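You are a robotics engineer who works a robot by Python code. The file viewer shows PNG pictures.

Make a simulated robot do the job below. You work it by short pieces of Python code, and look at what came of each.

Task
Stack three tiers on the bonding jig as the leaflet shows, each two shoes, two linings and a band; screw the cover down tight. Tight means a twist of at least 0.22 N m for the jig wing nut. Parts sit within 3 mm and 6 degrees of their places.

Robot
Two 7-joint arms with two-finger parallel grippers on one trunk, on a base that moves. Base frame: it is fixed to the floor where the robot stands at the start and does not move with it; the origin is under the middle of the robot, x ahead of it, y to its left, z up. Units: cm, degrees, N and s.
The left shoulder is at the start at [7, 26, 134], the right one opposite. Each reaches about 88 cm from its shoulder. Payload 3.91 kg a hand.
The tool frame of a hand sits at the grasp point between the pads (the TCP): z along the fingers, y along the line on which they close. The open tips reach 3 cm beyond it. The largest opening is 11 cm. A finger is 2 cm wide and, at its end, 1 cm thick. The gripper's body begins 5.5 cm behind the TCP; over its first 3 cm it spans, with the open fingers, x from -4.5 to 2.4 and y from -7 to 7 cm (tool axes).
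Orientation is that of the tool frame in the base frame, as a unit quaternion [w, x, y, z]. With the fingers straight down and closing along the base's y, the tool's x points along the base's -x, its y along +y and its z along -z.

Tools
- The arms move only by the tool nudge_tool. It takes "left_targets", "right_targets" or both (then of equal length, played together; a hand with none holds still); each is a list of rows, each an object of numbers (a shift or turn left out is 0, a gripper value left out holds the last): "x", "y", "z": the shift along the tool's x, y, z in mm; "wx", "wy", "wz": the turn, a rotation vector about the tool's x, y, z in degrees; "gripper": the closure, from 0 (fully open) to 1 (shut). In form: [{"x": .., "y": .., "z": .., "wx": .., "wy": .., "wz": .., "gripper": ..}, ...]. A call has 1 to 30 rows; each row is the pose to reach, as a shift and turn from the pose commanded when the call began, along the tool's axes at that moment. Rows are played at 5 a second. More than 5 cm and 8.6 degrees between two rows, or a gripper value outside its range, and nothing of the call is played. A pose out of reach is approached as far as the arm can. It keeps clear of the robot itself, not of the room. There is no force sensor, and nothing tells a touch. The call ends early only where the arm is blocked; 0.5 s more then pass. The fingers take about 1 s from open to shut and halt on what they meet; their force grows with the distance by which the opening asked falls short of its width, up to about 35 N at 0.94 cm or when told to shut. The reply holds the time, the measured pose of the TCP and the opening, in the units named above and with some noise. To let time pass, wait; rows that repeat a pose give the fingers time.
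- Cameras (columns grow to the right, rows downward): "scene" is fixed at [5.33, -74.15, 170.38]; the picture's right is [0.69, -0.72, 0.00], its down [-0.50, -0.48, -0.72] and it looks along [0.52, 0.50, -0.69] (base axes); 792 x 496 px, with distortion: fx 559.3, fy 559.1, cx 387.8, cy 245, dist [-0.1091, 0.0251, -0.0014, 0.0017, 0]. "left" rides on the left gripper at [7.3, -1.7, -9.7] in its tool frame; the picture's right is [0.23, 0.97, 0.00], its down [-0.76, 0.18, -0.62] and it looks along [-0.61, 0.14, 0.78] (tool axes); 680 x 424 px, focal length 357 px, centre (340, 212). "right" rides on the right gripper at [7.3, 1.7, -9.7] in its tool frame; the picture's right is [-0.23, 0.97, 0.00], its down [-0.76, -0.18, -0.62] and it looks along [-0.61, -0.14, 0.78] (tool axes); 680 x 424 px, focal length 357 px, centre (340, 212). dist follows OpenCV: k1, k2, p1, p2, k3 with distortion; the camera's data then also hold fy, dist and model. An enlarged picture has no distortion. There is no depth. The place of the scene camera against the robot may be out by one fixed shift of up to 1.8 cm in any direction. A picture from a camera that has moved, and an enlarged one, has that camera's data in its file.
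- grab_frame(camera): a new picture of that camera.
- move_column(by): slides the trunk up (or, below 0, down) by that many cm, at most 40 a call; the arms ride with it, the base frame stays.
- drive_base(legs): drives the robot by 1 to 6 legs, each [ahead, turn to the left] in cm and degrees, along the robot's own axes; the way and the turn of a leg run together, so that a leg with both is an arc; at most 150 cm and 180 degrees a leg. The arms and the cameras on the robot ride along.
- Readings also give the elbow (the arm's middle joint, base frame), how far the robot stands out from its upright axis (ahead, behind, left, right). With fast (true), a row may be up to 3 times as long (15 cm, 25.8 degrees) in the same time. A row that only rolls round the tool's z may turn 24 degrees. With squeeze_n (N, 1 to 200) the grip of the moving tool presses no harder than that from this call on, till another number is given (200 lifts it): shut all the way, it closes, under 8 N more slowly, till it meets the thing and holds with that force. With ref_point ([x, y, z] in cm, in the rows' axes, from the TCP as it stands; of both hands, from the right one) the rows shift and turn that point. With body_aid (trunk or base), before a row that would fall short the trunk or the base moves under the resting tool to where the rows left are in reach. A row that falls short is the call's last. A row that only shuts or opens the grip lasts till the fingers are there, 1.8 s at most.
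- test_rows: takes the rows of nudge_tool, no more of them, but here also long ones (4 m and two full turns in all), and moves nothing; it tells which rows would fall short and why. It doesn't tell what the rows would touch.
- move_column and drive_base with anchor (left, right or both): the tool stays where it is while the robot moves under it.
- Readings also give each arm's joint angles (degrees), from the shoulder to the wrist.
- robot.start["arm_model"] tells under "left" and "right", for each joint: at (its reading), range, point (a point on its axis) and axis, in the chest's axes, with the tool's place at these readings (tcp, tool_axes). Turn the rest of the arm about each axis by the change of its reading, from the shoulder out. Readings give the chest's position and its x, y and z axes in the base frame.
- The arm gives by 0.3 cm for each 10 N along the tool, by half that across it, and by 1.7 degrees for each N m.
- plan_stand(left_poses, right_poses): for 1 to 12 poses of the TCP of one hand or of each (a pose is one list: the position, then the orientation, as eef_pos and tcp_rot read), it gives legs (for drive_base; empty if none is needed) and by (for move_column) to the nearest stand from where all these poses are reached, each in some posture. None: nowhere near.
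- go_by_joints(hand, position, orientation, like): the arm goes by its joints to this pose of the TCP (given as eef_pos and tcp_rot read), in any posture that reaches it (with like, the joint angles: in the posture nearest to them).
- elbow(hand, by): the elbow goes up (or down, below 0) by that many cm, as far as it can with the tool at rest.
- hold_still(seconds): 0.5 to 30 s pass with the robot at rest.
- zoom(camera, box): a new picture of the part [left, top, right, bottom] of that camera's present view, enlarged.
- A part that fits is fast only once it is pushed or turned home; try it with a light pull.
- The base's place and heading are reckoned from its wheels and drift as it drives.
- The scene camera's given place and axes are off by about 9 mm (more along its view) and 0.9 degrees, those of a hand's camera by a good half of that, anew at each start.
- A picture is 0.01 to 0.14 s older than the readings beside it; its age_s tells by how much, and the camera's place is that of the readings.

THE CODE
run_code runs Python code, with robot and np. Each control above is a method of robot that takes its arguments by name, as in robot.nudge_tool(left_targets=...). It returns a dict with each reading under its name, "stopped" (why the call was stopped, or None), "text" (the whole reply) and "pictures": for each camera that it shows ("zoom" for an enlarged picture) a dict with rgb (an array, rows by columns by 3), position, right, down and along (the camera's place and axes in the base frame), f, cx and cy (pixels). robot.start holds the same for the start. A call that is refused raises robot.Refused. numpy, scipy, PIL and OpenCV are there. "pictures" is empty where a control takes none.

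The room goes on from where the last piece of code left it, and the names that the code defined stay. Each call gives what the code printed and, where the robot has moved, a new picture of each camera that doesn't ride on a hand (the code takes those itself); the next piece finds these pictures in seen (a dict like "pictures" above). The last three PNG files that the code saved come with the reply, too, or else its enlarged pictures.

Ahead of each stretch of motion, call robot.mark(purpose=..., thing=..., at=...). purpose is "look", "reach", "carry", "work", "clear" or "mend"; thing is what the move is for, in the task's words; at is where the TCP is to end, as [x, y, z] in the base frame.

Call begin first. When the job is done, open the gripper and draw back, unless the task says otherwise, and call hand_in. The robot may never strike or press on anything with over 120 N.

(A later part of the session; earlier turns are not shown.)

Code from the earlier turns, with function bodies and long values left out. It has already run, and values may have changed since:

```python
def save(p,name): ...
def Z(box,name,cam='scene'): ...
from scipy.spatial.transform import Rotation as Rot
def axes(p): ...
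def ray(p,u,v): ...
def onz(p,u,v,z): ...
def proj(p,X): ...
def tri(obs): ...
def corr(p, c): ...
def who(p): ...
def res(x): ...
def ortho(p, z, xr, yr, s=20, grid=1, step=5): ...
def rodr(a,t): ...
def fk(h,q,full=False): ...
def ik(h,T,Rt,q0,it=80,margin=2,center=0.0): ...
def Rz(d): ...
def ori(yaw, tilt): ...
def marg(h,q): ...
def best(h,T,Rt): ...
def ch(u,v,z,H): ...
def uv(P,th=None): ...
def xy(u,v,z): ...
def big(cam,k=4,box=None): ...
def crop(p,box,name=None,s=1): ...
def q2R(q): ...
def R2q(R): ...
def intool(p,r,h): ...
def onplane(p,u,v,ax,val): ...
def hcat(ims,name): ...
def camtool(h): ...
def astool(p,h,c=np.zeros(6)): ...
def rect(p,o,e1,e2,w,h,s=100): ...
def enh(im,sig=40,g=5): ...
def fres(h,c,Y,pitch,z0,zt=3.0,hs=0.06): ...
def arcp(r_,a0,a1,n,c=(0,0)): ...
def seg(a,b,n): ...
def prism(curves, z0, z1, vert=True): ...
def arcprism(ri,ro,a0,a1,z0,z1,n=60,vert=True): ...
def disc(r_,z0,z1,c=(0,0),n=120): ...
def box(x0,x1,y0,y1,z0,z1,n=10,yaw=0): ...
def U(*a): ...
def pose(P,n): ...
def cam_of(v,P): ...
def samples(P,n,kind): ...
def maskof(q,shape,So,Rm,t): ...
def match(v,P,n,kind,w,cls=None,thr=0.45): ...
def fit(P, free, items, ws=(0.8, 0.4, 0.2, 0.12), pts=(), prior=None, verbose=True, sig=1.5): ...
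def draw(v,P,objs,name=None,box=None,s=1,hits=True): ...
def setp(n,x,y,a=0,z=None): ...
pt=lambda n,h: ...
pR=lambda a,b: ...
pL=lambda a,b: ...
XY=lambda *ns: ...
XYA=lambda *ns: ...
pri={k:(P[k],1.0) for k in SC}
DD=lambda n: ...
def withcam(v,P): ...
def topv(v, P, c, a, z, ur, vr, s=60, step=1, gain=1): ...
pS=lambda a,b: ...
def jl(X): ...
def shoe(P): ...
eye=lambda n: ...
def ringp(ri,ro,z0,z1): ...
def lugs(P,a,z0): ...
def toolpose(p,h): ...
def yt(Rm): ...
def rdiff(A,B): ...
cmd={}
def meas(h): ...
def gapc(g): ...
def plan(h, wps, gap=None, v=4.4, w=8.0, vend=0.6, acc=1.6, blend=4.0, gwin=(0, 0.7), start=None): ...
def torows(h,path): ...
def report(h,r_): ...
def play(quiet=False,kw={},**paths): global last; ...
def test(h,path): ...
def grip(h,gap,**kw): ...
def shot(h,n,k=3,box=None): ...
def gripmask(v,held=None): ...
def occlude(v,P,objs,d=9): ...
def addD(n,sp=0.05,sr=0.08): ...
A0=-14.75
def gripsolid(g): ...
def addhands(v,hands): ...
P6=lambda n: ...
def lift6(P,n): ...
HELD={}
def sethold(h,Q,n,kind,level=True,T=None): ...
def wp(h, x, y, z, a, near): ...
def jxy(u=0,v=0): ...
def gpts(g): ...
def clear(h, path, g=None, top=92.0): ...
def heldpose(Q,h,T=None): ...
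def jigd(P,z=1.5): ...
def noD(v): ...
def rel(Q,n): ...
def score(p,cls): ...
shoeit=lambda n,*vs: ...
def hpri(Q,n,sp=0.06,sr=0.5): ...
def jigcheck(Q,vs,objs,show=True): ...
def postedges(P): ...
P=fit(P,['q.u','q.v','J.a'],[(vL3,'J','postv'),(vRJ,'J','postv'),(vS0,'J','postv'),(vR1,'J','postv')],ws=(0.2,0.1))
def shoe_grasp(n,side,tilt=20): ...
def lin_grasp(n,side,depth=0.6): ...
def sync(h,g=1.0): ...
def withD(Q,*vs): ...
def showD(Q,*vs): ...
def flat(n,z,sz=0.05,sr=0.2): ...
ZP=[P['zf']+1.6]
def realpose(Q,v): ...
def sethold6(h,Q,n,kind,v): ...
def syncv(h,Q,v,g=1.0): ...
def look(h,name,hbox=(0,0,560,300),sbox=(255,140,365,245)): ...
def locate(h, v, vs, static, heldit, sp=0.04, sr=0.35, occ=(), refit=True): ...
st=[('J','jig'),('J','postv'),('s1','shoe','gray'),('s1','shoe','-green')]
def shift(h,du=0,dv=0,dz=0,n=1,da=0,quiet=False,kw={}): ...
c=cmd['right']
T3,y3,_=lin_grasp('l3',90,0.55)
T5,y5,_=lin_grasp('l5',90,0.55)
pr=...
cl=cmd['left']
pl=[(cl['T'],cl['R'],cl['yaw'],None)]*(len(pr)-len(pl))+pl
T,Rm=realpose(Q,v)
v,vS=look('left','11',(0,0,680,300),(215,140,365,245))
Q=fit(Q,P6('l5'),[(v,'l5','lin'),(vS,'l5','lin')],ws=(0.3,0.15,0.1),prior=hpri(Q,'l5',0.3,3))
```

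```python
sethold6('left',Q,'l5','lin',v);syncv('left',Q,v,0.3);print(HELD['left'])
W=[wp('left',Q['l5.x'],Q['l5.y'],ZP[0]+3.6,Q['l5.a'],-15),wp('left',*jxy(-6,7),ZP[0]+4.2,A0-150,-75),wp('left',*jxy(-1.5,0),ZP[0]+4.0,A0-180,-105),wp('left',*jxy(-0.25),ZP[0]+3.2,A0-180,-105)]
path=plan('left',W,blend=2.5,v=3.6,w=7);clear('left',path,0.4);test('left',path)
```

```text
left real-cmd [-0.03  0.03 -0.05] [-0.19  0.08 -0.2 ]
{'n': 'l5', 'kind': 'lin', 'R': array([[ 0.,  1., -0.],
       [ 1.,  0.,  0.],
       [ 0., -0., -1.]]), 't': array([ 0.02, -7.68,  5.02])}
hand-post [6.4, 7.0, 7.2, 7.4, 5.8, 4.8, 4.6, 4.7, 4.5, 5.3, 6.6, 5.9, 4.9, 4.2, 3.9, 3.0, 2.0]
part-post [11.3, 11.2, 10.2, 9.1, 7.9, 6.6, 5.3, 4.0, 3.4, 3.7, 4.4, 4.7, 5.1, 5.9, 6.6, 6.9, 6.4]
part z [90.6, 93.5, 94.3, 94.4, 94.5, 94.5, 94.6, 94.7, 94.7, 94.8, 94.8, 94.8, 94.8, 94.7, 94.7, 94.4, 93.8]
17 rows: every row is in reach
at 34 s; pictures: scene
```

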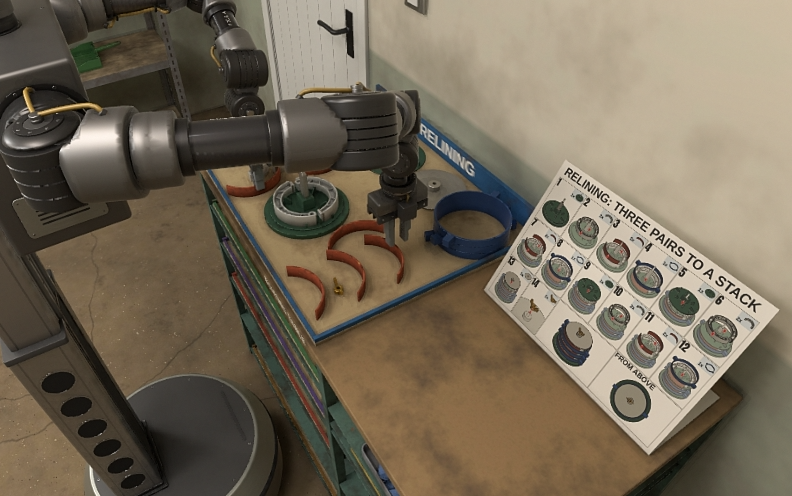

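```python
robot.mark(purpose='carry',thing='lining',at=list(wp('left',*jxy(),ZP[0]+0.8,A0-180,-105)[0]))
play(left=path)
v,vS=look('left','12',(0,0,560,300),(250,150,365,245))
def stat(*shoes): return [('J','jig'),('J','postv')]+[(n,'shoe',c) for n in shoes for c in('gray','-green')]
Q=locate('left',v,vS,stat('s1','s6'),[(v,'l5','lin'),(vS,'l5','lin')],sp=0.15,sr=1.5,occ=[('s1','shoe'),('s6','shoe'),('J','post')])
draw(v,Q,[('l5','lin'),('J','jig')],'a.png',s=0.7);draw(vS,Q,[('l5','lin')],'b.png',s=1.3);
```

```text
left t 38.3 stopped None cmd [57.35  9.   98.9 ] cam-cmd [0.17 0.06 0.04] [ 0.06 -0.01  0.25] eef-cmd [0.02 0.07 0.01] [0.18 0.17 0.12] gap 0.37 q [99.1, -5.9, -120.8, 104.2, -57.4, 1.8, -72.9] chestz 133.83
[('J', 18), ('J', 16), ('s1', 19), ('s1', 65), ('s6', 20), ('s6', 31)] sd [0.02, 0.02, 0.02, 0.09, 0.1, 0.1]
L12 offset [-0.203, -0.031, -0.111, 0.019, 0.073, -0.053]
l5 u,v= [-0.295, 0.05] z=4.72 a=0.20 tilt about u,v= [0.06, 0.08]
[('L12', 49), ('S12', 80)] sd [0.01, 0.02, 0.04, 0.15, 0.24, 0.29]
l5 u,v= [-0.305, 0.05] z=4.72 a=0.54 tilt about u,v= [0.3, 0.22]
at 38 s; pictures: scene, a.png, b.png
```

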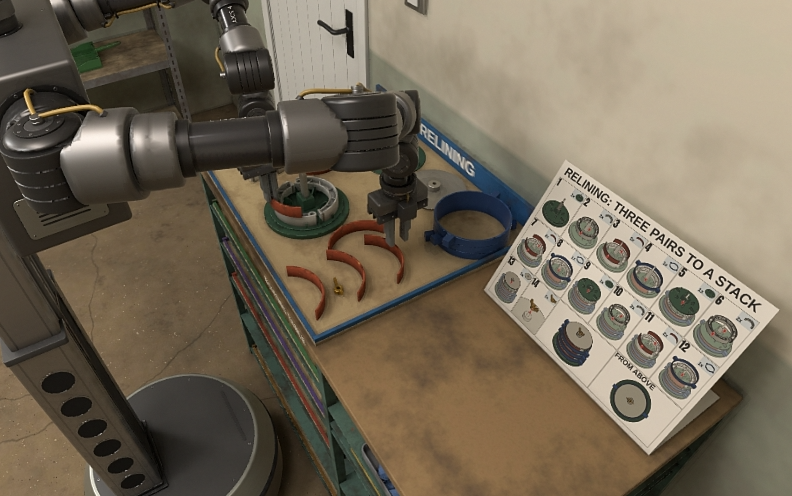

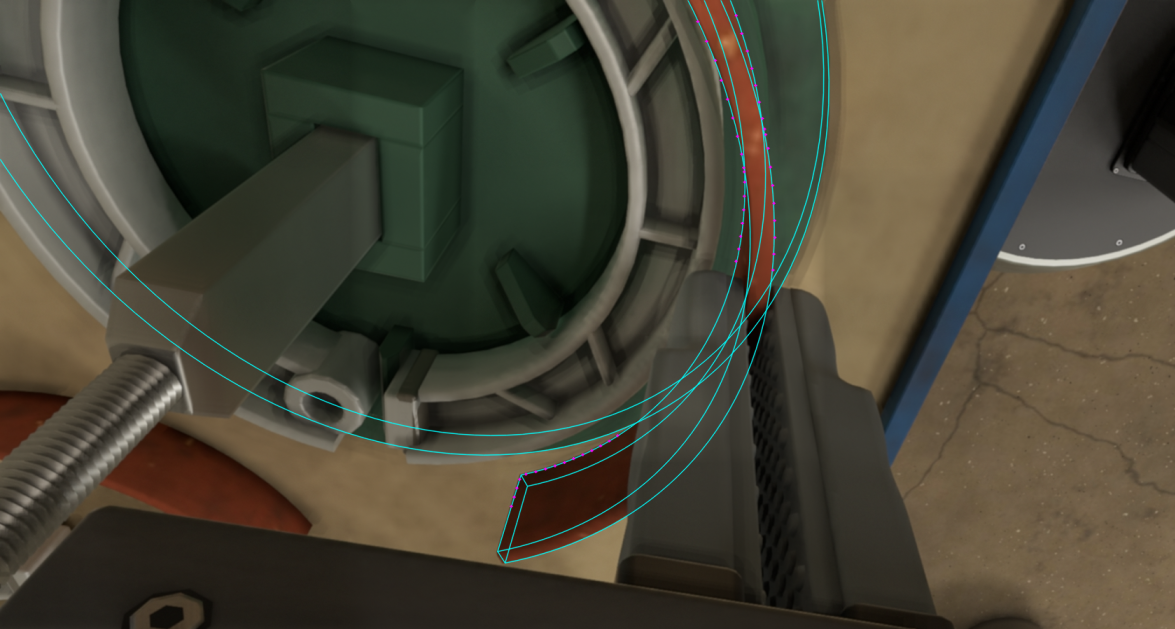

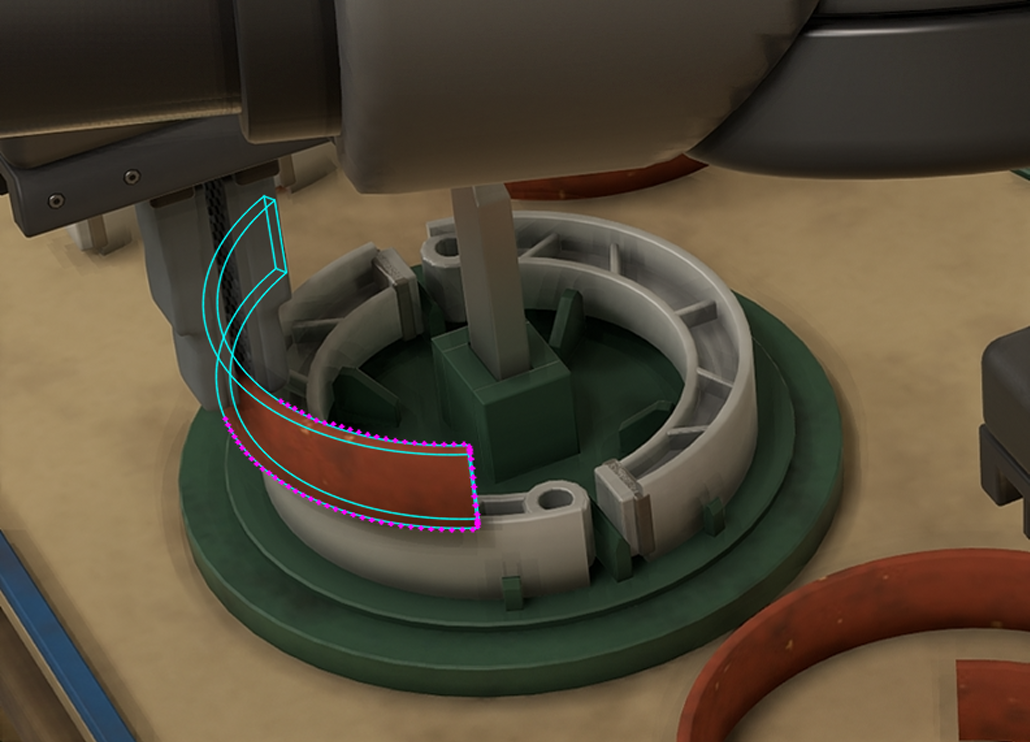

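```python
sethold6('left',Q,'l5','lin',v);syncv('left',Q,v,0.6)
hb=2.87-(HELD['left']['t'][2]-3);print('bottom above plate',hb)
W=[wp('left',*jxy(-0.25,-0.04),ZP[0]+2.3,A0-180,-105),wp('left',*jxy(-0.15,-0.04),ZP[0]+hb+0.2,A0-180,-105),wp('left',*jxy(0.12,-0.04),ZP[0]+hb,A0-180,-105)]
path=plan('left',W,v=0.8,w=2,vend=0.2,blend=0.3);print(len(path))
play(left=path)
v,vS=look('left','13',(0,0,560,300),(250,150,365,245))
Q=locate('left',v,vS,stat('s1','s6'),[(v,'l5','lin'),(vS,'l5','lin')],sp=0.15,sr=1.5,occ=[('s1','shoe'),('s6','shoe'),('J','post')])
crop(v['p'],[400,0,1500,900],'a.png',0.8);crop(vS['p'],[0,0,2000,2000],'b.png',1.3);
```

```text
left real-cmd [-0.03  0.03 -0.07] [0.08 0.06 0.2 ]
bottom above plate 0.8453367713219473
4
left t 39.6 stopped None cmd [57.72  8.93 96.53] cam-cmd [ 0.03 -0.06 -0.08] [ 0.1  -0.08 -0.03] eef-cmd [ 0.03 -0.07 -0.03] [-0.09 -0.17 -0.02] gap 0.37 q [96.8, -6.7, -123.4, 101.8, -55.3, 0.0, -74.9] chestz 133.86
[('J', 11), ('J', 12), ('s1', 0), ('s1', 48), ('s6', 3), ('s6', 29)] sd [0.01, 0.02, 0.02, 0.1, 0.09, 0.14]
L13 offset [-0.118, 0.037, 0.083, -0.018, -0.172, 0.003]
l5 u,v= [0.066, -0.079] z=2.48 a=-0.03 tilt about u,v= [0.14, -0.22]
[('L13', 34), ('S13', 77)] sd [0.01, 0.05, 0.04, 0.28, 0.6, 0.31]
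l5 u,v= [0.031, -0.036] z=2.47 a=0.40 tilt about u,v= [0.19, 0.18]
at 40 s; pictures: scene, a.png, b.png
```

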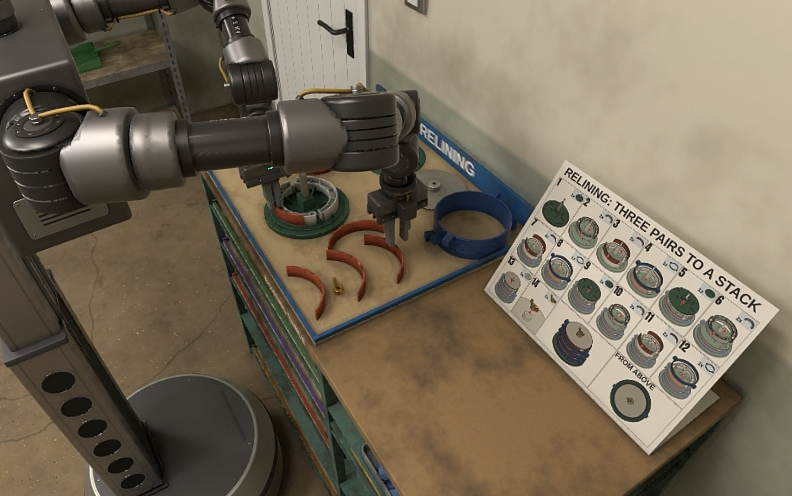

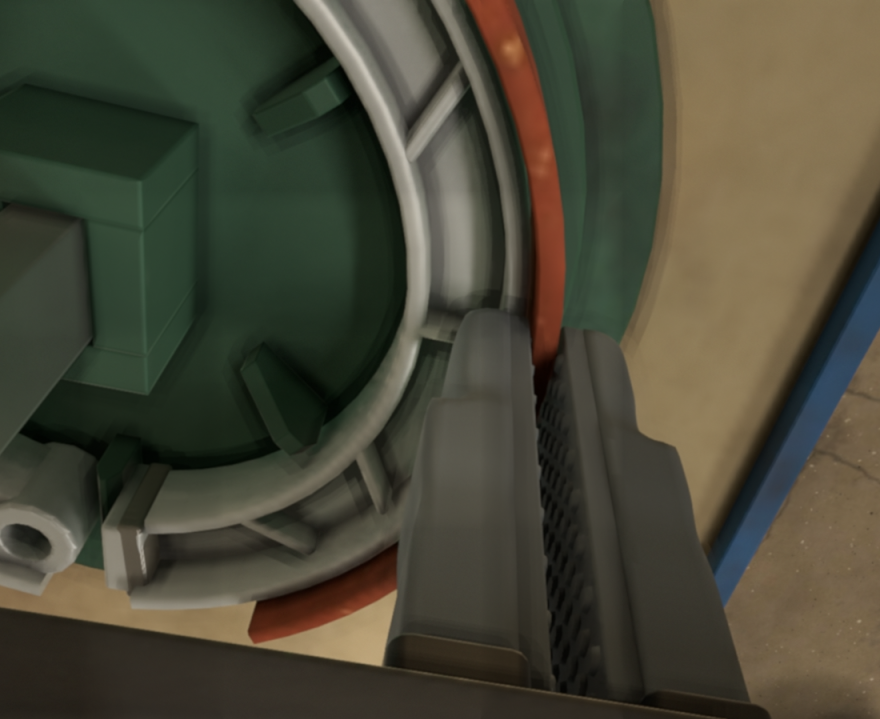

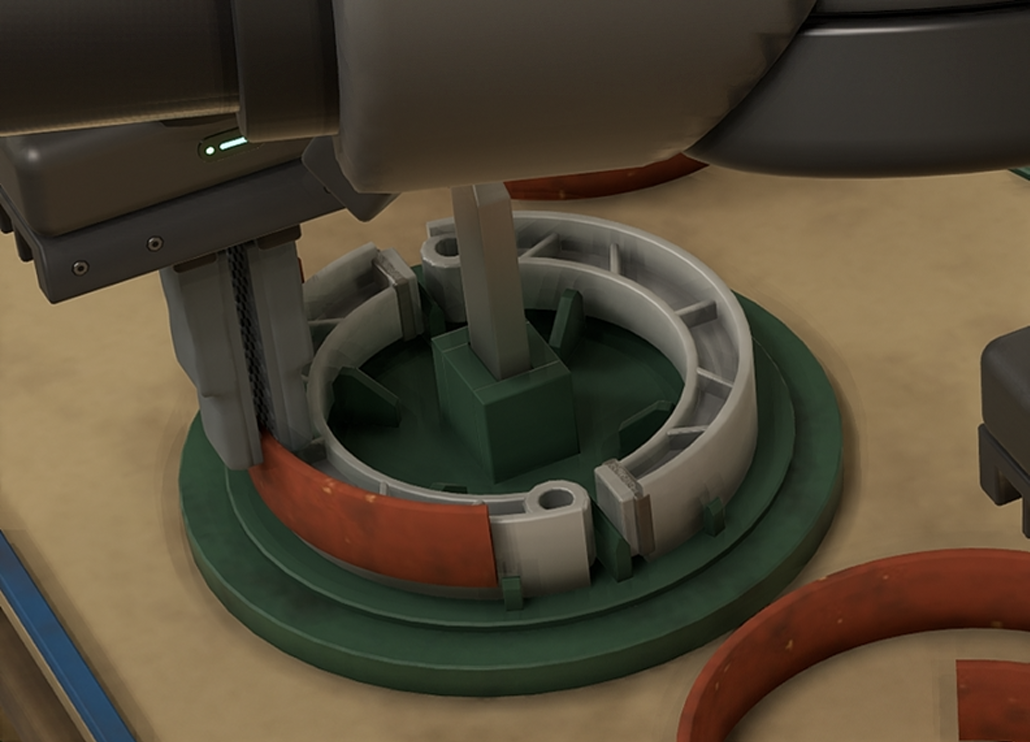

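```python
robot.mark(purpose='clear',thing='lining',at=list(cmd['left']['T']))
grip('left',1.3);HELD.pop('left')
v,vS=look('left','14',(0,0,560,300),(250,150,365,245))
Q=locate('left',v,vS,stat('s1','s6'),[],occ=[('s1','shoe'),('s6','shoe'),('J','post')])
def seat(Q,n,kind,z,a,its,show=True,free=None,sz=0.15,sr=1.0):
    Q=dict(Q);Q.update({n+'.x':P['J.x'],n+'.y':P['J.y'],n+'.z':z,n+'.a':a,n+'.rx':0,n+'.ry':0})
    Q=fit(Q,P6(n),its,ws=(0.4,0.2,0.1),prior=flat(n,z,sz,sr),verbose=False)
    if show:print([(it[0]['n'],len(m[0])) for it,m in fit.M],'sd',np.round(list(fit.sd.values()),2).tolist());rel(Q,n)
    return Q
Q=seat(Q,'l5','lin',ZP[0],A0+180,[(v,'l5','lin'),(vS,'l5','lin')])
crop(v['p'],[400,0,1500,900],'a.png',0.8);crop(vS['p'],[0,0,2000,2000],'b.png',1.3);
```

```text
left t 40.2 stopped None cmd [57.72  8.93 96.53] cam-cmd [ 0.05 -0.1  -0.09] [ 0.14 -0.08 -0.01] eef-cmd [ 0.05 -0.1  -0.05] [ 0.07 -0.19 -0.02] gap 1.31 q [96.8, -6.8, -123.4, 101.7, -55.4, 0.0, -74.9] chestz 133.86
[('J', 11), ('J', 13), ('s1', 14), ('s1', 45), ('s6', 2), ('s6', 28)] sd [0.01, 0.02, 0.02, 0.1, 0.09, 0.14]
L14 offset [-0.11, 0.039, 0.066, -0.009, -0.179, 0.016]
[('L14', 39), ('S14', 89)] sd [0.01, 0.03, 0.04, 0.25, 0.46, 0.31]
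l5 u,v= [0.049, -0.078] z=1.59 a=0.15 tilt about u,v= [-0.09, 0.13]
at 40 s; pictures: scene, a.png, b.png
```

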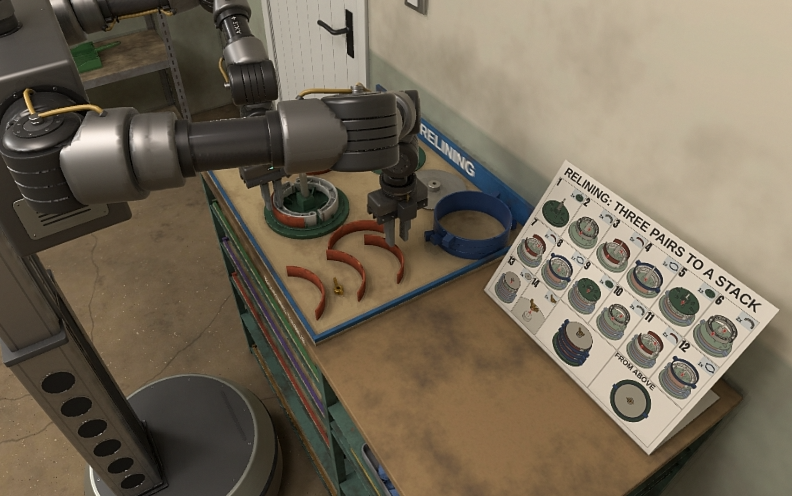

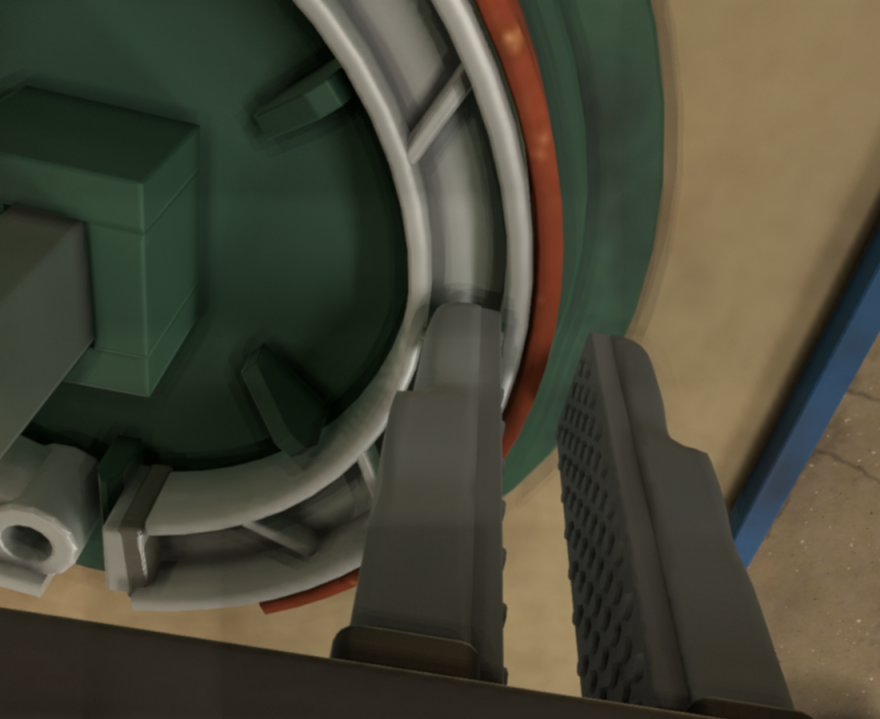

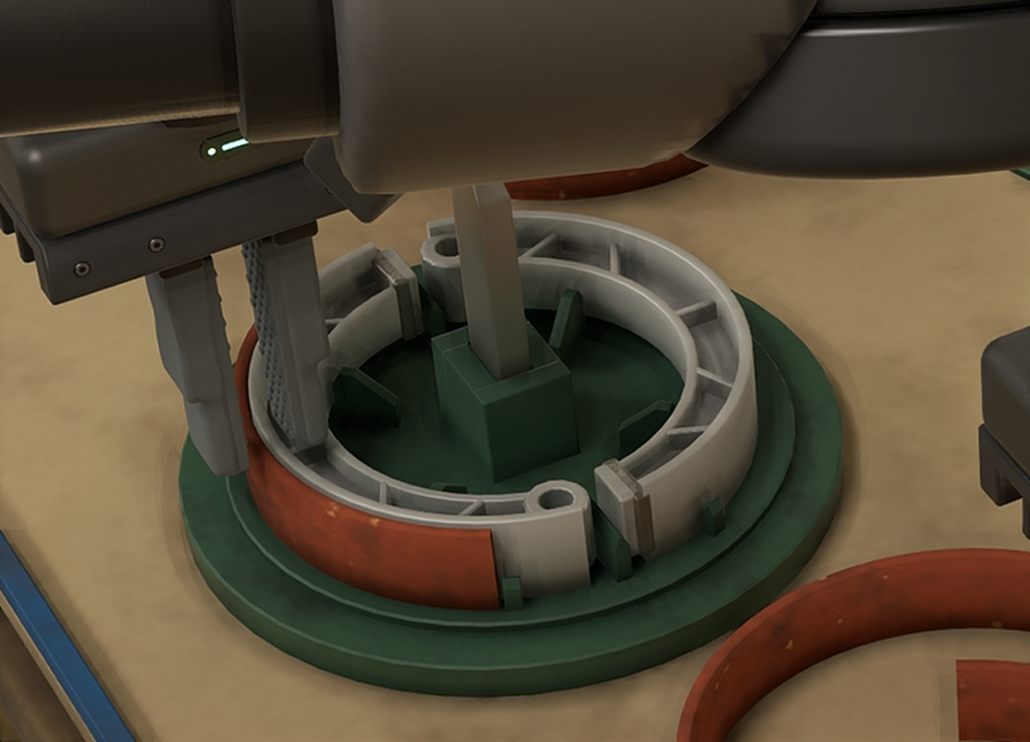

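```python
for k in P6('l5'):P[k]=Q[k]
def J3(u,v,z): return np.r_[jxy(u,v),z]
c=cmd['left']
pl=plan('left',[(c['T']+[0,0,4.5],c['yaw'],0),(J3(-6,10,103.5),-60,15),(J3(-1,18,104),A0,33)],gap=5.2,gwin=(0.4,0.9),blend=3);clear('left',pl);test('left',pl)
vr=gripmask(shot('right','R15',3,[0,0,680,300]));Q=locate('right',vr,None,[('l3','lin'),('l2','lin'),('l4','lin')],[]);syncv('right',Q,vr,0.7)
T3,y3,_=lin_grasp('l3',90,0.5)
pr=plan('right',[(T3,y3,0)],v=1.5,vend=0.4)
def delay(h,path,n):
    c=cmd[h];return [(c['T'],c['R'],c['yaw'],None)]*max(0,n-len(path))+path
save(draw(vr,Q,[('l3','lin')],s=0.4),'a.png')
```

```text
hand-post [1.6, 3.0, 3.6, 4.7, 5.4, 6.6, 7.8, 8.4, 8.7, 9.1, 9.8, 10.7, 11.6, 12.4, 12.9, 13.3]
hand z [95.0, 97.9, 98.5, 98.9, 99.2, 99.6, 100.0, 100.3, 100.4, 100.5, 100.6, 100.7, 100.8, 100.9, 100.9, 100.9]
16 rows: every row is in reach
[('l3', 93), ('l2', 116), ('l4', 8)] sd [0.01, 0.02, 0.02, 0.11, 0.1, 0.08]
R15 offset [-0.064, -0.024, -0.148, -0.09, -0.005, -0.03]
right real-cmd [ 0.04  0.08 -0.11] [ 0.1  -0.2  -0.05]
at 40 s; pictures: scene, a.png
```

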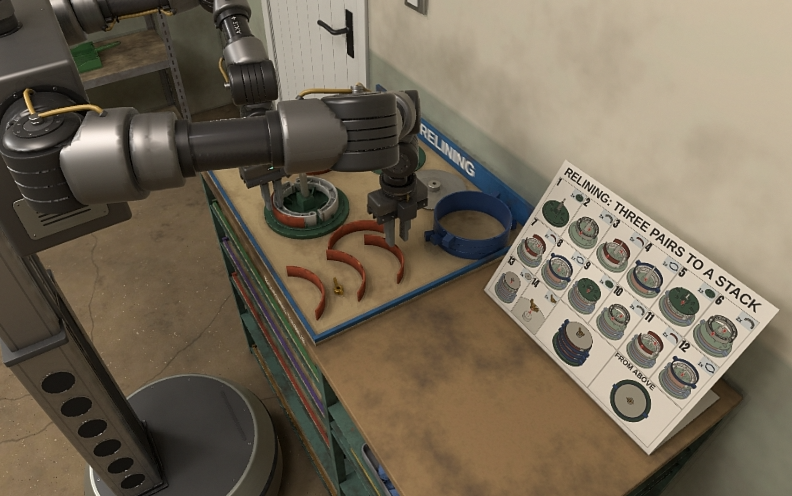

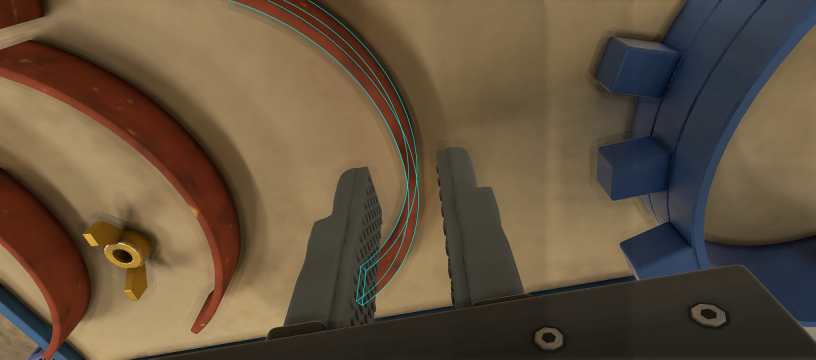

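```python
robot.mark(purpose='reach',thing='lining',at=list(T3))
play(left=pl,right=delay('right',pr,len(pl)))
grip('right',0)
v,vS=look('right','16',(0,0,680,300),(330,205,440,300))
Q=locate('right',v,vS,[('l2','lin'),('B','bands'),('l1','lin')],[])
Q=lift6(Q,'l3');Q=fit(Q,P6('l3'),[(v,'l3','lin'),(vS,'l3','lin')],ws=(0.3,0.15,0.1),prior={**hpri(Q,'l3',0.3,3),**flat('l3',P['zf'],0.05,0.5)});rel(Q,'l3');rel(P,'l3')
sethold6('right',Q,'l3','lin',v);syncv('right',Q,v,0.3);print(HELD['right'])
W=[wp('right',Q['l3.x'],Q['l3.y'],ZP[0]+3.6,Q['l3.a'],75),wp('right',*jxy(2.5,-9),ZP[0]+4.2,A0,75),wp('right',*jxy(1.5,0),ZP[0]+4.0,A0,75),wp('right',*jxy(0.25),ZP[0]+3.2,A0,75)]
path=plan('right',W,blend=2.5,v=3.8,w=7);clear('right',path,0.4);test('right',path)
vl=gripmask(shot('left','L16',3,[200,0,680,300]))
save(draw(vl,P,[('J','jig'),('l5','lin')],s=0.6,hits=False),'a.png')
```

```text
left t 44.1 stopped None cmd [ 68.61  24.64 104.  ] cam-cmd [ 0.14 -0.03 -0.04] [-0.09 -0.15 -0.25] eef-cmd [ 0.01 -0.05 -0.01] [-0.1  -0.16 -0.38] gap 5.17 q [103.1, 18.0, -126.6, 129.6, -66.5, -41.8, 17.8] chestz 134.09
right t 44.1 stopped None cmd [ 68.43 -18.27  94.2 ] cam-cmd [-0.05 -0.02  0.03] [-0.16  0.21 -0.02] eef-cmd [-0.03  0.1  -0.14] [-0.23  0.11 -0.02] gap 2.24 q [87.4, 22.4, -116.2, 74.7, -63.3, 4.5, -125.1] chestz 134.09
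right t 44.9 stopped None cmd [ 68.43 -18.27  94.2 ] cam-cmd [-0.03 -0.03  0.01] [-0.16  0.22 -0.02] eef-cmd [ 0.    0.09 -0.16] [-0.23  0.11 -0.02] gap 0.39 q [87.3, 22.4, -116.2, 74.6, -63.3, 4.6, -125.1] chestz 134.09
[('l2', 86), ('B', 58), ('l1', 41)] sd [0.01, 0.01, 0.01, 0.11, 0.06, 0.04]
R16 offset [0.095, 0.041, -0.052, -0.068, -0.031, -0.015]
R16:l3 n47 m0.3 | S16:l3 n125 m0.2
l3.x=61.071(0.008), l3.y=-16.311(0.015), l3.z=89.086(0.028), l3.a=-14.868(0.150), l3.rx=0.173(0.220), l3.ry=0.319(0.211)
l3 u,v= [2.132, -23.525] z=0.04 a=-0.12 tilt about u,v= [0.09, 0.35]
l3 u,v= [2.114, -23.546] z=0.00 a=-0.03 tilt about u,v= [0.0, 0.0]
right real-cmd [ 0.06  0.01 -0.04] [-0.22  0.19 -0.03]
{'n': 'l3', 'kind': 'lin', 'R': array([[-0.  ,  1.  , -0.01],
       [ 1.  ,  0.  ,  0.  ],
       [ 0.  , -0.01, -1.  ]]), 't': array([ 0.01, -7.66,  5.09])}
hand-post [16.0, 16.2, 13.8, 11.6, 10.3, 7.2, 4.6, 3.7, 3.1, 2.1]
part-post [16.4, 15.9, 12.7, 9.6, 6.8, 5.0, 4.7, 5.9, 6.8, 6.4]
part z [90.6, 93.6, 94.4, 94.6, 94.7, 94.8, 94.8, 94.7, 94.4, 93.8]
10 rows: every row is in reach
at 45 s; pictures: scene, a.png
```

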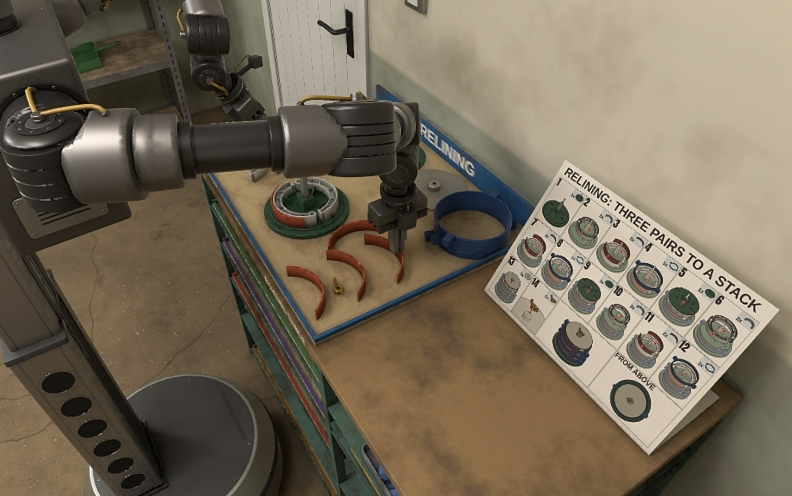

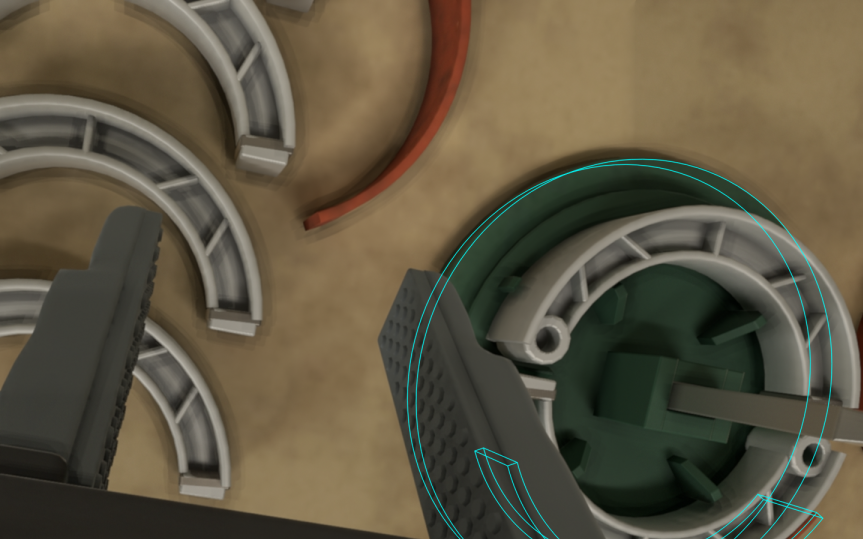

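```python
robot.mark(purpose='carry',thing='lining',at=list(wp('right',*jxy(),ZP[0]+0.8,A0,75)[0]))
play(right=path)
v,vS=look('right','17',(0,0,560,300),(250,150,365,245))
oc=[('s1','shoe'),('s6','shoe'),('J','post')]
Q=locate('right',v,vS,stat('s1','s6'),[(v,'l3','lin'),(vS,'l3','lin')],sp=0.1,sr=1.0,occ=oc)
draw(v,Q,[('l3','lin'),('J','jig')],'a.png',s=0.6);
```

```text
right t 47.4 stopped None cmd [72.64  5.   98.97] cam-cmd [-0.16 -0.06  0.07] [-0.2   0.09  0.28] eef-cmd [-0.19  0.08 -0.07] [-0.11  0.04  0.47] gap 0.39 q [89.3, -6.7, -111.1, 61.2, -71.5, 9.0, -110.0] chestz 134.09
[('J', 25), ('J', 9), ('s1', 49), ('s1', 38), ('s6', 10), ('s6', 24)] sd [0.02, 0.02, 0.03, 0.1, 0.11, 0.13]
R17 offset [0.091, 0.064, -0.032, 0.073, -0.049, 0.028]
l3 u,v= [0.18, -0.066] z=4.84 a=0.31 tilt about u,v= [-0.13, 0.01]
[('R17', 47), ('S17', 98)] sd [0.01, 0.02, 0.04, 0.2, 0.27, 0.26]
l3 u,v= [0.185, -0.073] z=4.86 a=0.52 tilt about u,v= [-0.21, 0.1]
at 47 s; pictures: scene, a.png
```

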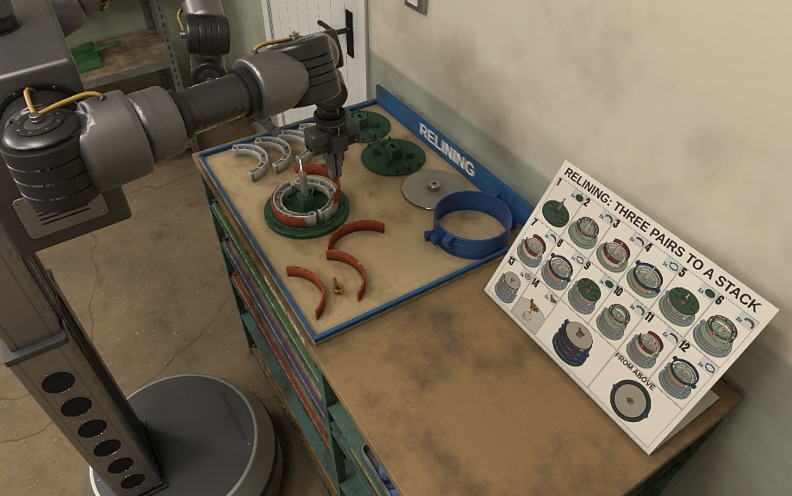

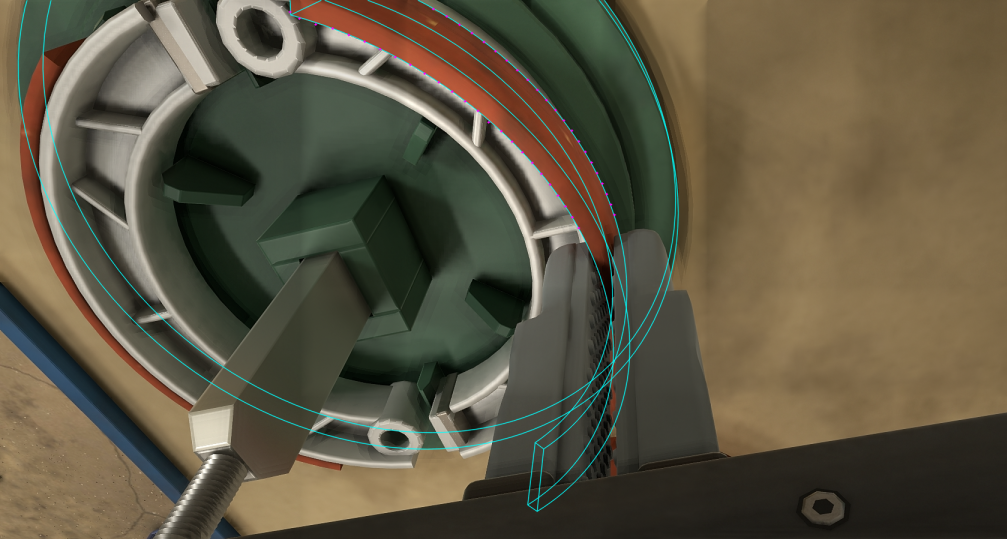

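```python
def uvof(Q,n): return (Rz(-A0)@[Q[n+'.x']-P['J.x'],Q[n+'.y']-P['J.y'],0])[:2]
def lin_down(h,Q,v,n,shoe,z,sg):
    # sg=+1 far side, -1 near side
    sethold6(h,Q,n,'lin',v);syncv(h,Q,v,0.6);hb=2.87-(HELD[h]['t'][2]-3);su,sv=uvof(P,shoe);a=A0 if sg>0 else A0+180;yw=cmd[h]['yaw'];print('bottom above plate %.2f'%hb)
    W=[wp(h,*jxy(su+0.3*sg,sv),z+2.3,a,yw),wp(h,*jxy(su+0.2*sg,sv),z+hb+0.2,a,yw),wp(h,*jxy(su-0.07*sg,sv),z+hb,a,yw)]
    play(**{h:plan(h,W,v=0.8,w=2,vend=0.2,blend=0.3)})
lin_down('right',Q,v,'l3','s6',ZP[0],1)
v,vS=look('right','18',(0,0,560,300),(250,150,365,245))
Q=locate('right',v,vS,stat('s1','s6'),[(v,'l3','lin'),(vS,'l3','lin')],sp=0.1,sr=1.0,occ=oc)
crop(v['p'],[0,0,1500,900],'a.png',0.7);
```

```text
right real-cmd [-0.07  0.    0.04] [-0.13  0.04  0.31]
bottom above plate 0.80
right t 48.5 stopped None cmd [72.22  5.07 96.56] cam-cmd [0.05 0.   0.09] [ 0.22 -0.3   0.01] eef-cmd [-0.06  0.15  0.02] [ 0.29 -0.24  0.11] gap 0.39 q [86.9, -6.5, -112.0, 60.9, -69.3, 7.1, -109.7] chestz 134.09
[('J', 16), ('J', 10), ('s1', 18), ('s1', 41), ('s6', 0), ('s6', 10)] sd [0.02, 0.02, 0.03, 0.1, 0.12, 0.14]
R18 offset [0.002, -0.023, -0.012, 0.033, -0.02, 0.012]
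l3 u,v= [-0.076, 0.007] z=2.45 a=0.02 tilt about u,v= [0.33, -0.24]
[('R18', 46), ('S18', 65)] sd [0.01, 0.03, 0.05, 0.2, 0.35, 0.28]
l3 u,v= [-0.044, 0.01] z=2.43 a=0.02 tilt about u,v= [0.41, -0.68]
at 49 s; pictures: scene, a.png
```

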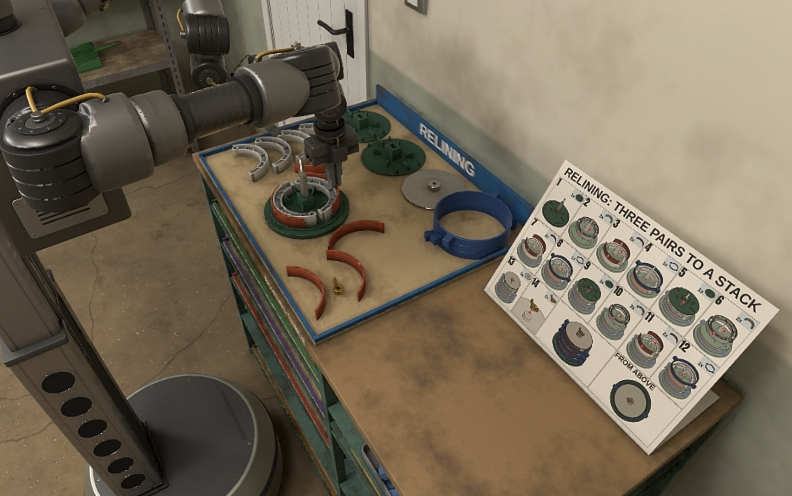

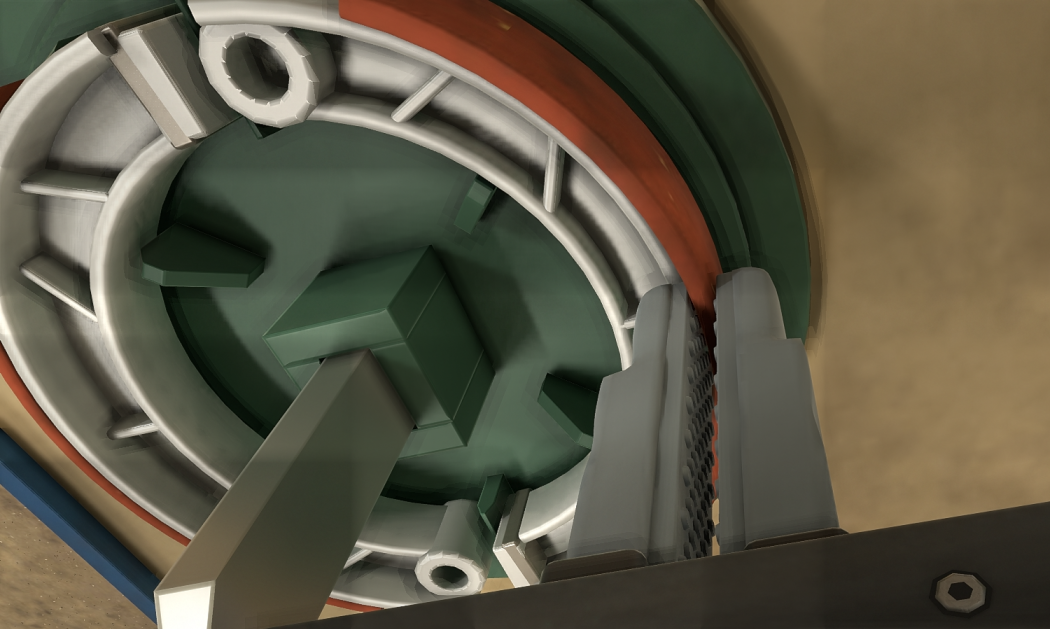

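```python
robot.mark(purpose='clear',thing='lining',at=list(cmd['right']['T']))
grip('right',1.3);HELD.pop('right')
v,vS=look('right','19',(0,0,560,300),(250,150,365,245));vl=gripmask(shot('left','L19',3,[350,0,680,300]))
Q=locate('right',v,vS,stat('s1','s6'),[],occ=oc)
Q=withD(Q,vl);Q=fit(Q,DD('L19'),[(vl,'l6','lin'),(vl,'s3','shoe'),(occlude(vl,P,oc),'J','jig')]+shoeit('s1',vl),ws=(0.25,0.12),prior=pri,verbose=False);showD(Q,vl)
Q=seat(Q,'l3','lin',ZP[0],A0,[(v,'l3','lin'),(vS,'l3','lin'),(vl,'l3','lin')])
for k in P6('l3'):P[k]=Q[k]
crop(v['p'],[0,0,1500,900],'a.png',0.6);crop(vS['p'],[0,0,2000,2000],'b.png',1.3)
def band_grasp(k):
    a=P['B.a%d'%k];return np.array([P['B.x'],P['B.y'],P['zf']+1.8*k+0.2+3])+Rz(a)@[-9.5,0,0],a-180,0
TB,yb,_=band_grasp(2);print(TB,yb)
c=cmd['right']
path=plan('right',[(c['T']+[0,0,4.5],c['yaw'],0),(np.array([75,-8,104]),-30,0),(TB+[0,0,6],yb+20,0),(TB+[0,0,3.2],yb,0)],gap=3.2,w=20,blend=3);clear('right',path);test('right',path)
```

```text
right t 49.3 stopped None cmd [72.22  5.07 96.56] cam-cmd [0.03 0.04 0.09] [ 0.16 -0.33 -0.05] eef-cmd [-0.08  0.2   0.02] [ 0.29 -0.24  0.11] gap 1.28 q [86.9, -6.5, -111.9, 60.9, -69.4, 7.0, -109.5] chestz 134.09
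[('J', 18), ('J', 9), ('s1', 18), ('s1', 42), ('s6', 9), ('s6', 7)] sd [0.02, 0.02, 0.03, 0.11, 0.12, 0.14]
R19 offset [0.013, -0.018, -0.002, 0.033, -0.009, 0.012]
L19 offset [-0.055, -0.113, 0.014, -0.063, -0.111, 0.003]
[('R19', 62), ('S19', 73), ('L19', 77)] sd [0.01, 0.02, 0.03, 0.21, 0.25, 0.25]
l3 u,v= [0.049, 0.016] z=1.52 a=0.08 tilt about u,v= [0.25, -0.55]
[ 75.61 -25.78  95.85] -174.83316080049286
hand-post [1.5, 3.3, 4.9, 6.4, 8.5, 11.3, 13.9, 16.2, 18.6, 20.9, 23.0, 24.9, 27.2, 28.3, 28.0, 27.7]
hand z [95.1, 98.0, 98.8, 99.3, 99.9, 100.4, 100.9, 100.7, 100.3, 100.0, 99.6, 99.3, 98.9, 98.0, 96.7, 96.0]
16 rows: right hand would fall short: row 11, 12, 13, 14, 15, 16 (row 11: joint 3, 7 at its end (1 is at the shoulder); short by 1.1 cm and 117.0 degrees; another posture of the arm reaches the last pose; with body_aid the robot looks for a place from which the rows are in reach)
at 49 s; pictures: scene, a.png, b.png
```

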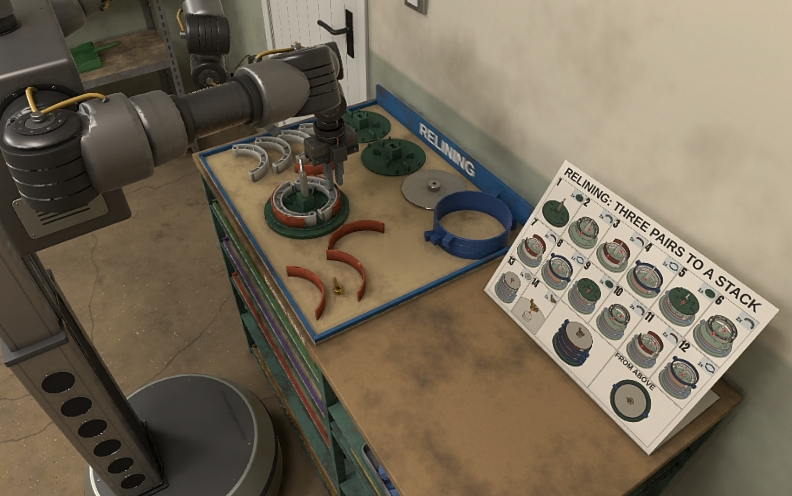

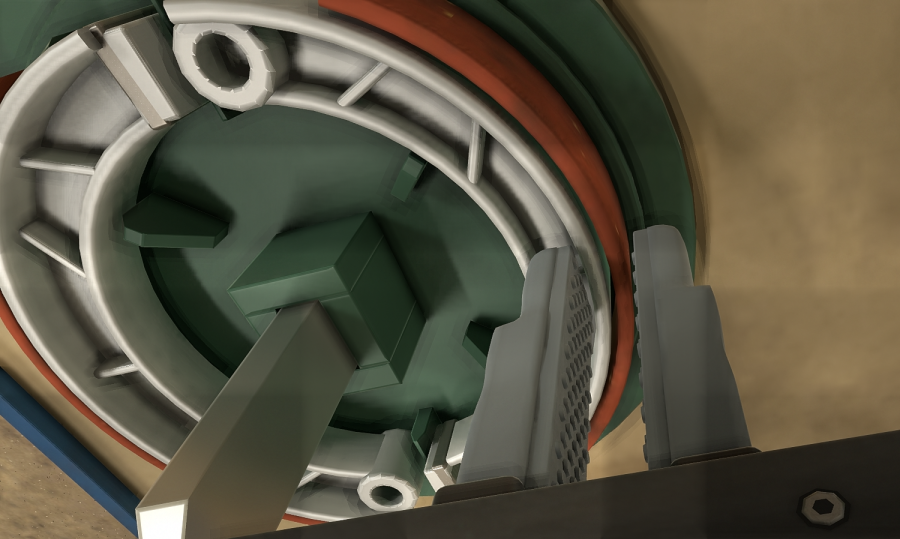

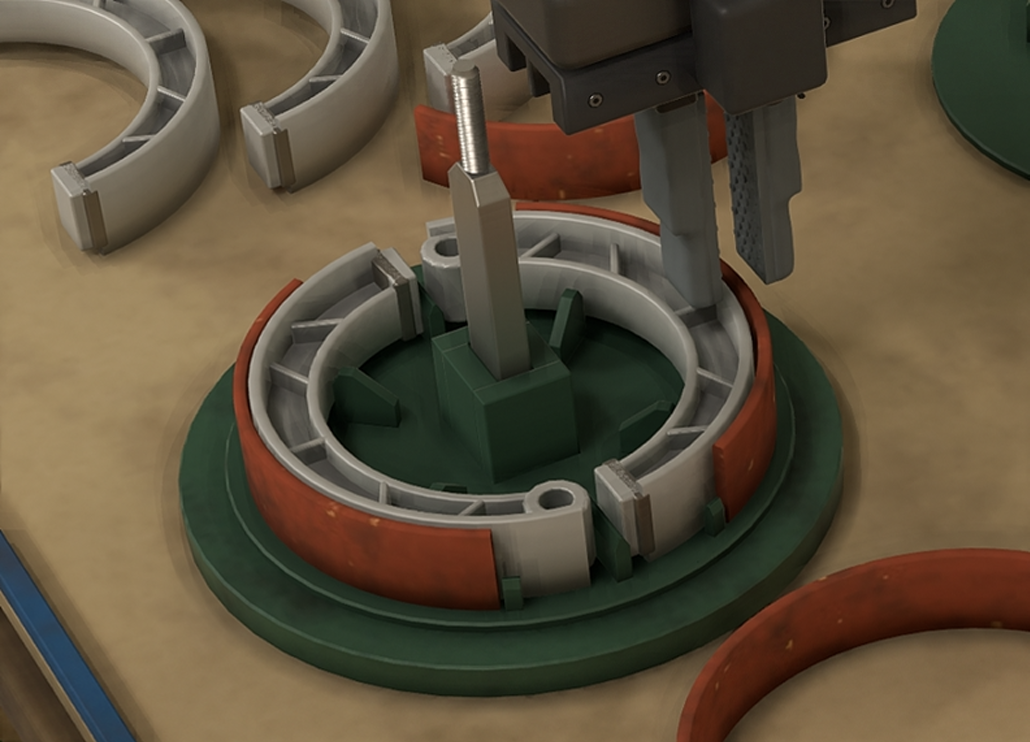

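```python
def torows(h,path):
    c=cmd[h];o=[];prev=np.zeros(3)
    for T,Rm,_,g in path:
        d=c['R'].T@(T-c['T'])*10;w_=np.degrees(Rot.from_matrix(c['R'].T@Rm).as_rotvec());n=np.linalg.norm(w_)
        if n>1e-6:w_=min((w_*(n+k*360)/n for k in(-2,-1,0,1)),key=lambda a:np.linalg.norm(a-prev))
        prev=w_;row=dict(zip(('x','y','z','wx','wy','wz'),[round(float(a),3) for a in np.r_[d,w_]]))
        if g is not None:row['gripper']=round(float(g),4)
        o.append(row)
    return o
syncv('right',Q,v,0.4)
def rowsat(h,pts,gaps=None):
    c=cmd[h];return [(np.array(p_,float),c['R'],c['yaw'],None if gaps is None or gaps[i] is None else gapc(gaps[i])) for i,p_ in enumerate(pts)]
z0=cmd['right']['T'][2];zl=ZP[0]+1.4+3
pts=[J3(8.6,0,z0+0.2),J3(9.8,0,z0+0.1),J3(10.0,0,zl+0.5),J3(9.8,0,zl),J3(9.5,0,zl),J3(9.33,0,zl)]
robot.mark(purpose='work',thing='lining',at=list(pts[-1]))
play(right=rowsat('right',pts))
v,vS=look('right','20',(0,0,560,300),(250,150,365,245));vl=gripmask(shot('left','L20',3,[350,0,680,300]))
def locl(Q,vl,its):
    Q=withD(Q,vl);Q=fit(Q,DD(vl['n']),[(occlude(vl,P,oc),'J','jig')]+its,ws=(0.25,0.12),prior=pri,verbose=False);showD(Q,vl);return Q
Q=locate('right',v,vS,stat('s1','s6'),[],occ=oc);Q=locl(Q,vl,[(vl,'l6','lin'),(vl,'s3','shoe')]+shoeit('s1',vl))
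Q=seat(Q,'l3','lin',ZP[0],A0,[(v,'l3','lin'),(vS,'l3','lin'),(vl,'l3','lin')],sz=0.02,sr=0.1)
crop(v['p'],[0,0,1500,900],'a.png',0.6);crop(vS['p'],[0,0,2000,2000],'b.png',1.3)
```

```text
right real-cmd [0.04 0.03 0.08] [ 0.19 -0.34 -0.04]
right t 50.8 stopped None cmd [74.02  4.61 95.05] cam-cmd [-0.01 -0.09 -0.02] [-0.01  0.01 -0.09] eef-cmd [ 0.06 -0.02 -0.29] [ 0.05 -0.08 -0.03] gap 1.25 q [85.1, -9.4, -115.1, 51.6, -67.6, 10.4, -114.7] chestz 134.09
[('J', 3), ('J', 8), ('s1', 3), ('s1', 38), ('s6', 0), ('s6', 32)] sd [0.02, 0.02, 0.03, 0.09, 0.11, 0.14]
R20 offset [0.065, 0.021, -0.035, 0.039, -0.055, -0.031]
L20 offset [-0.049, -0.112, 0.013, -0.046, -0.079, -0.024]
[('R20', 63), ('S20', 61), ('L20', 82)] sd [0.01, 0.01, 0.01, 0.13, 0.09, 0.09]
l3 u,v= [-0.157, -0.022] z=1.58 a=-0.31 tilt about u,v= [0.08, -0.0]
at 51 s; pictures: scene, a.png, b.png
```

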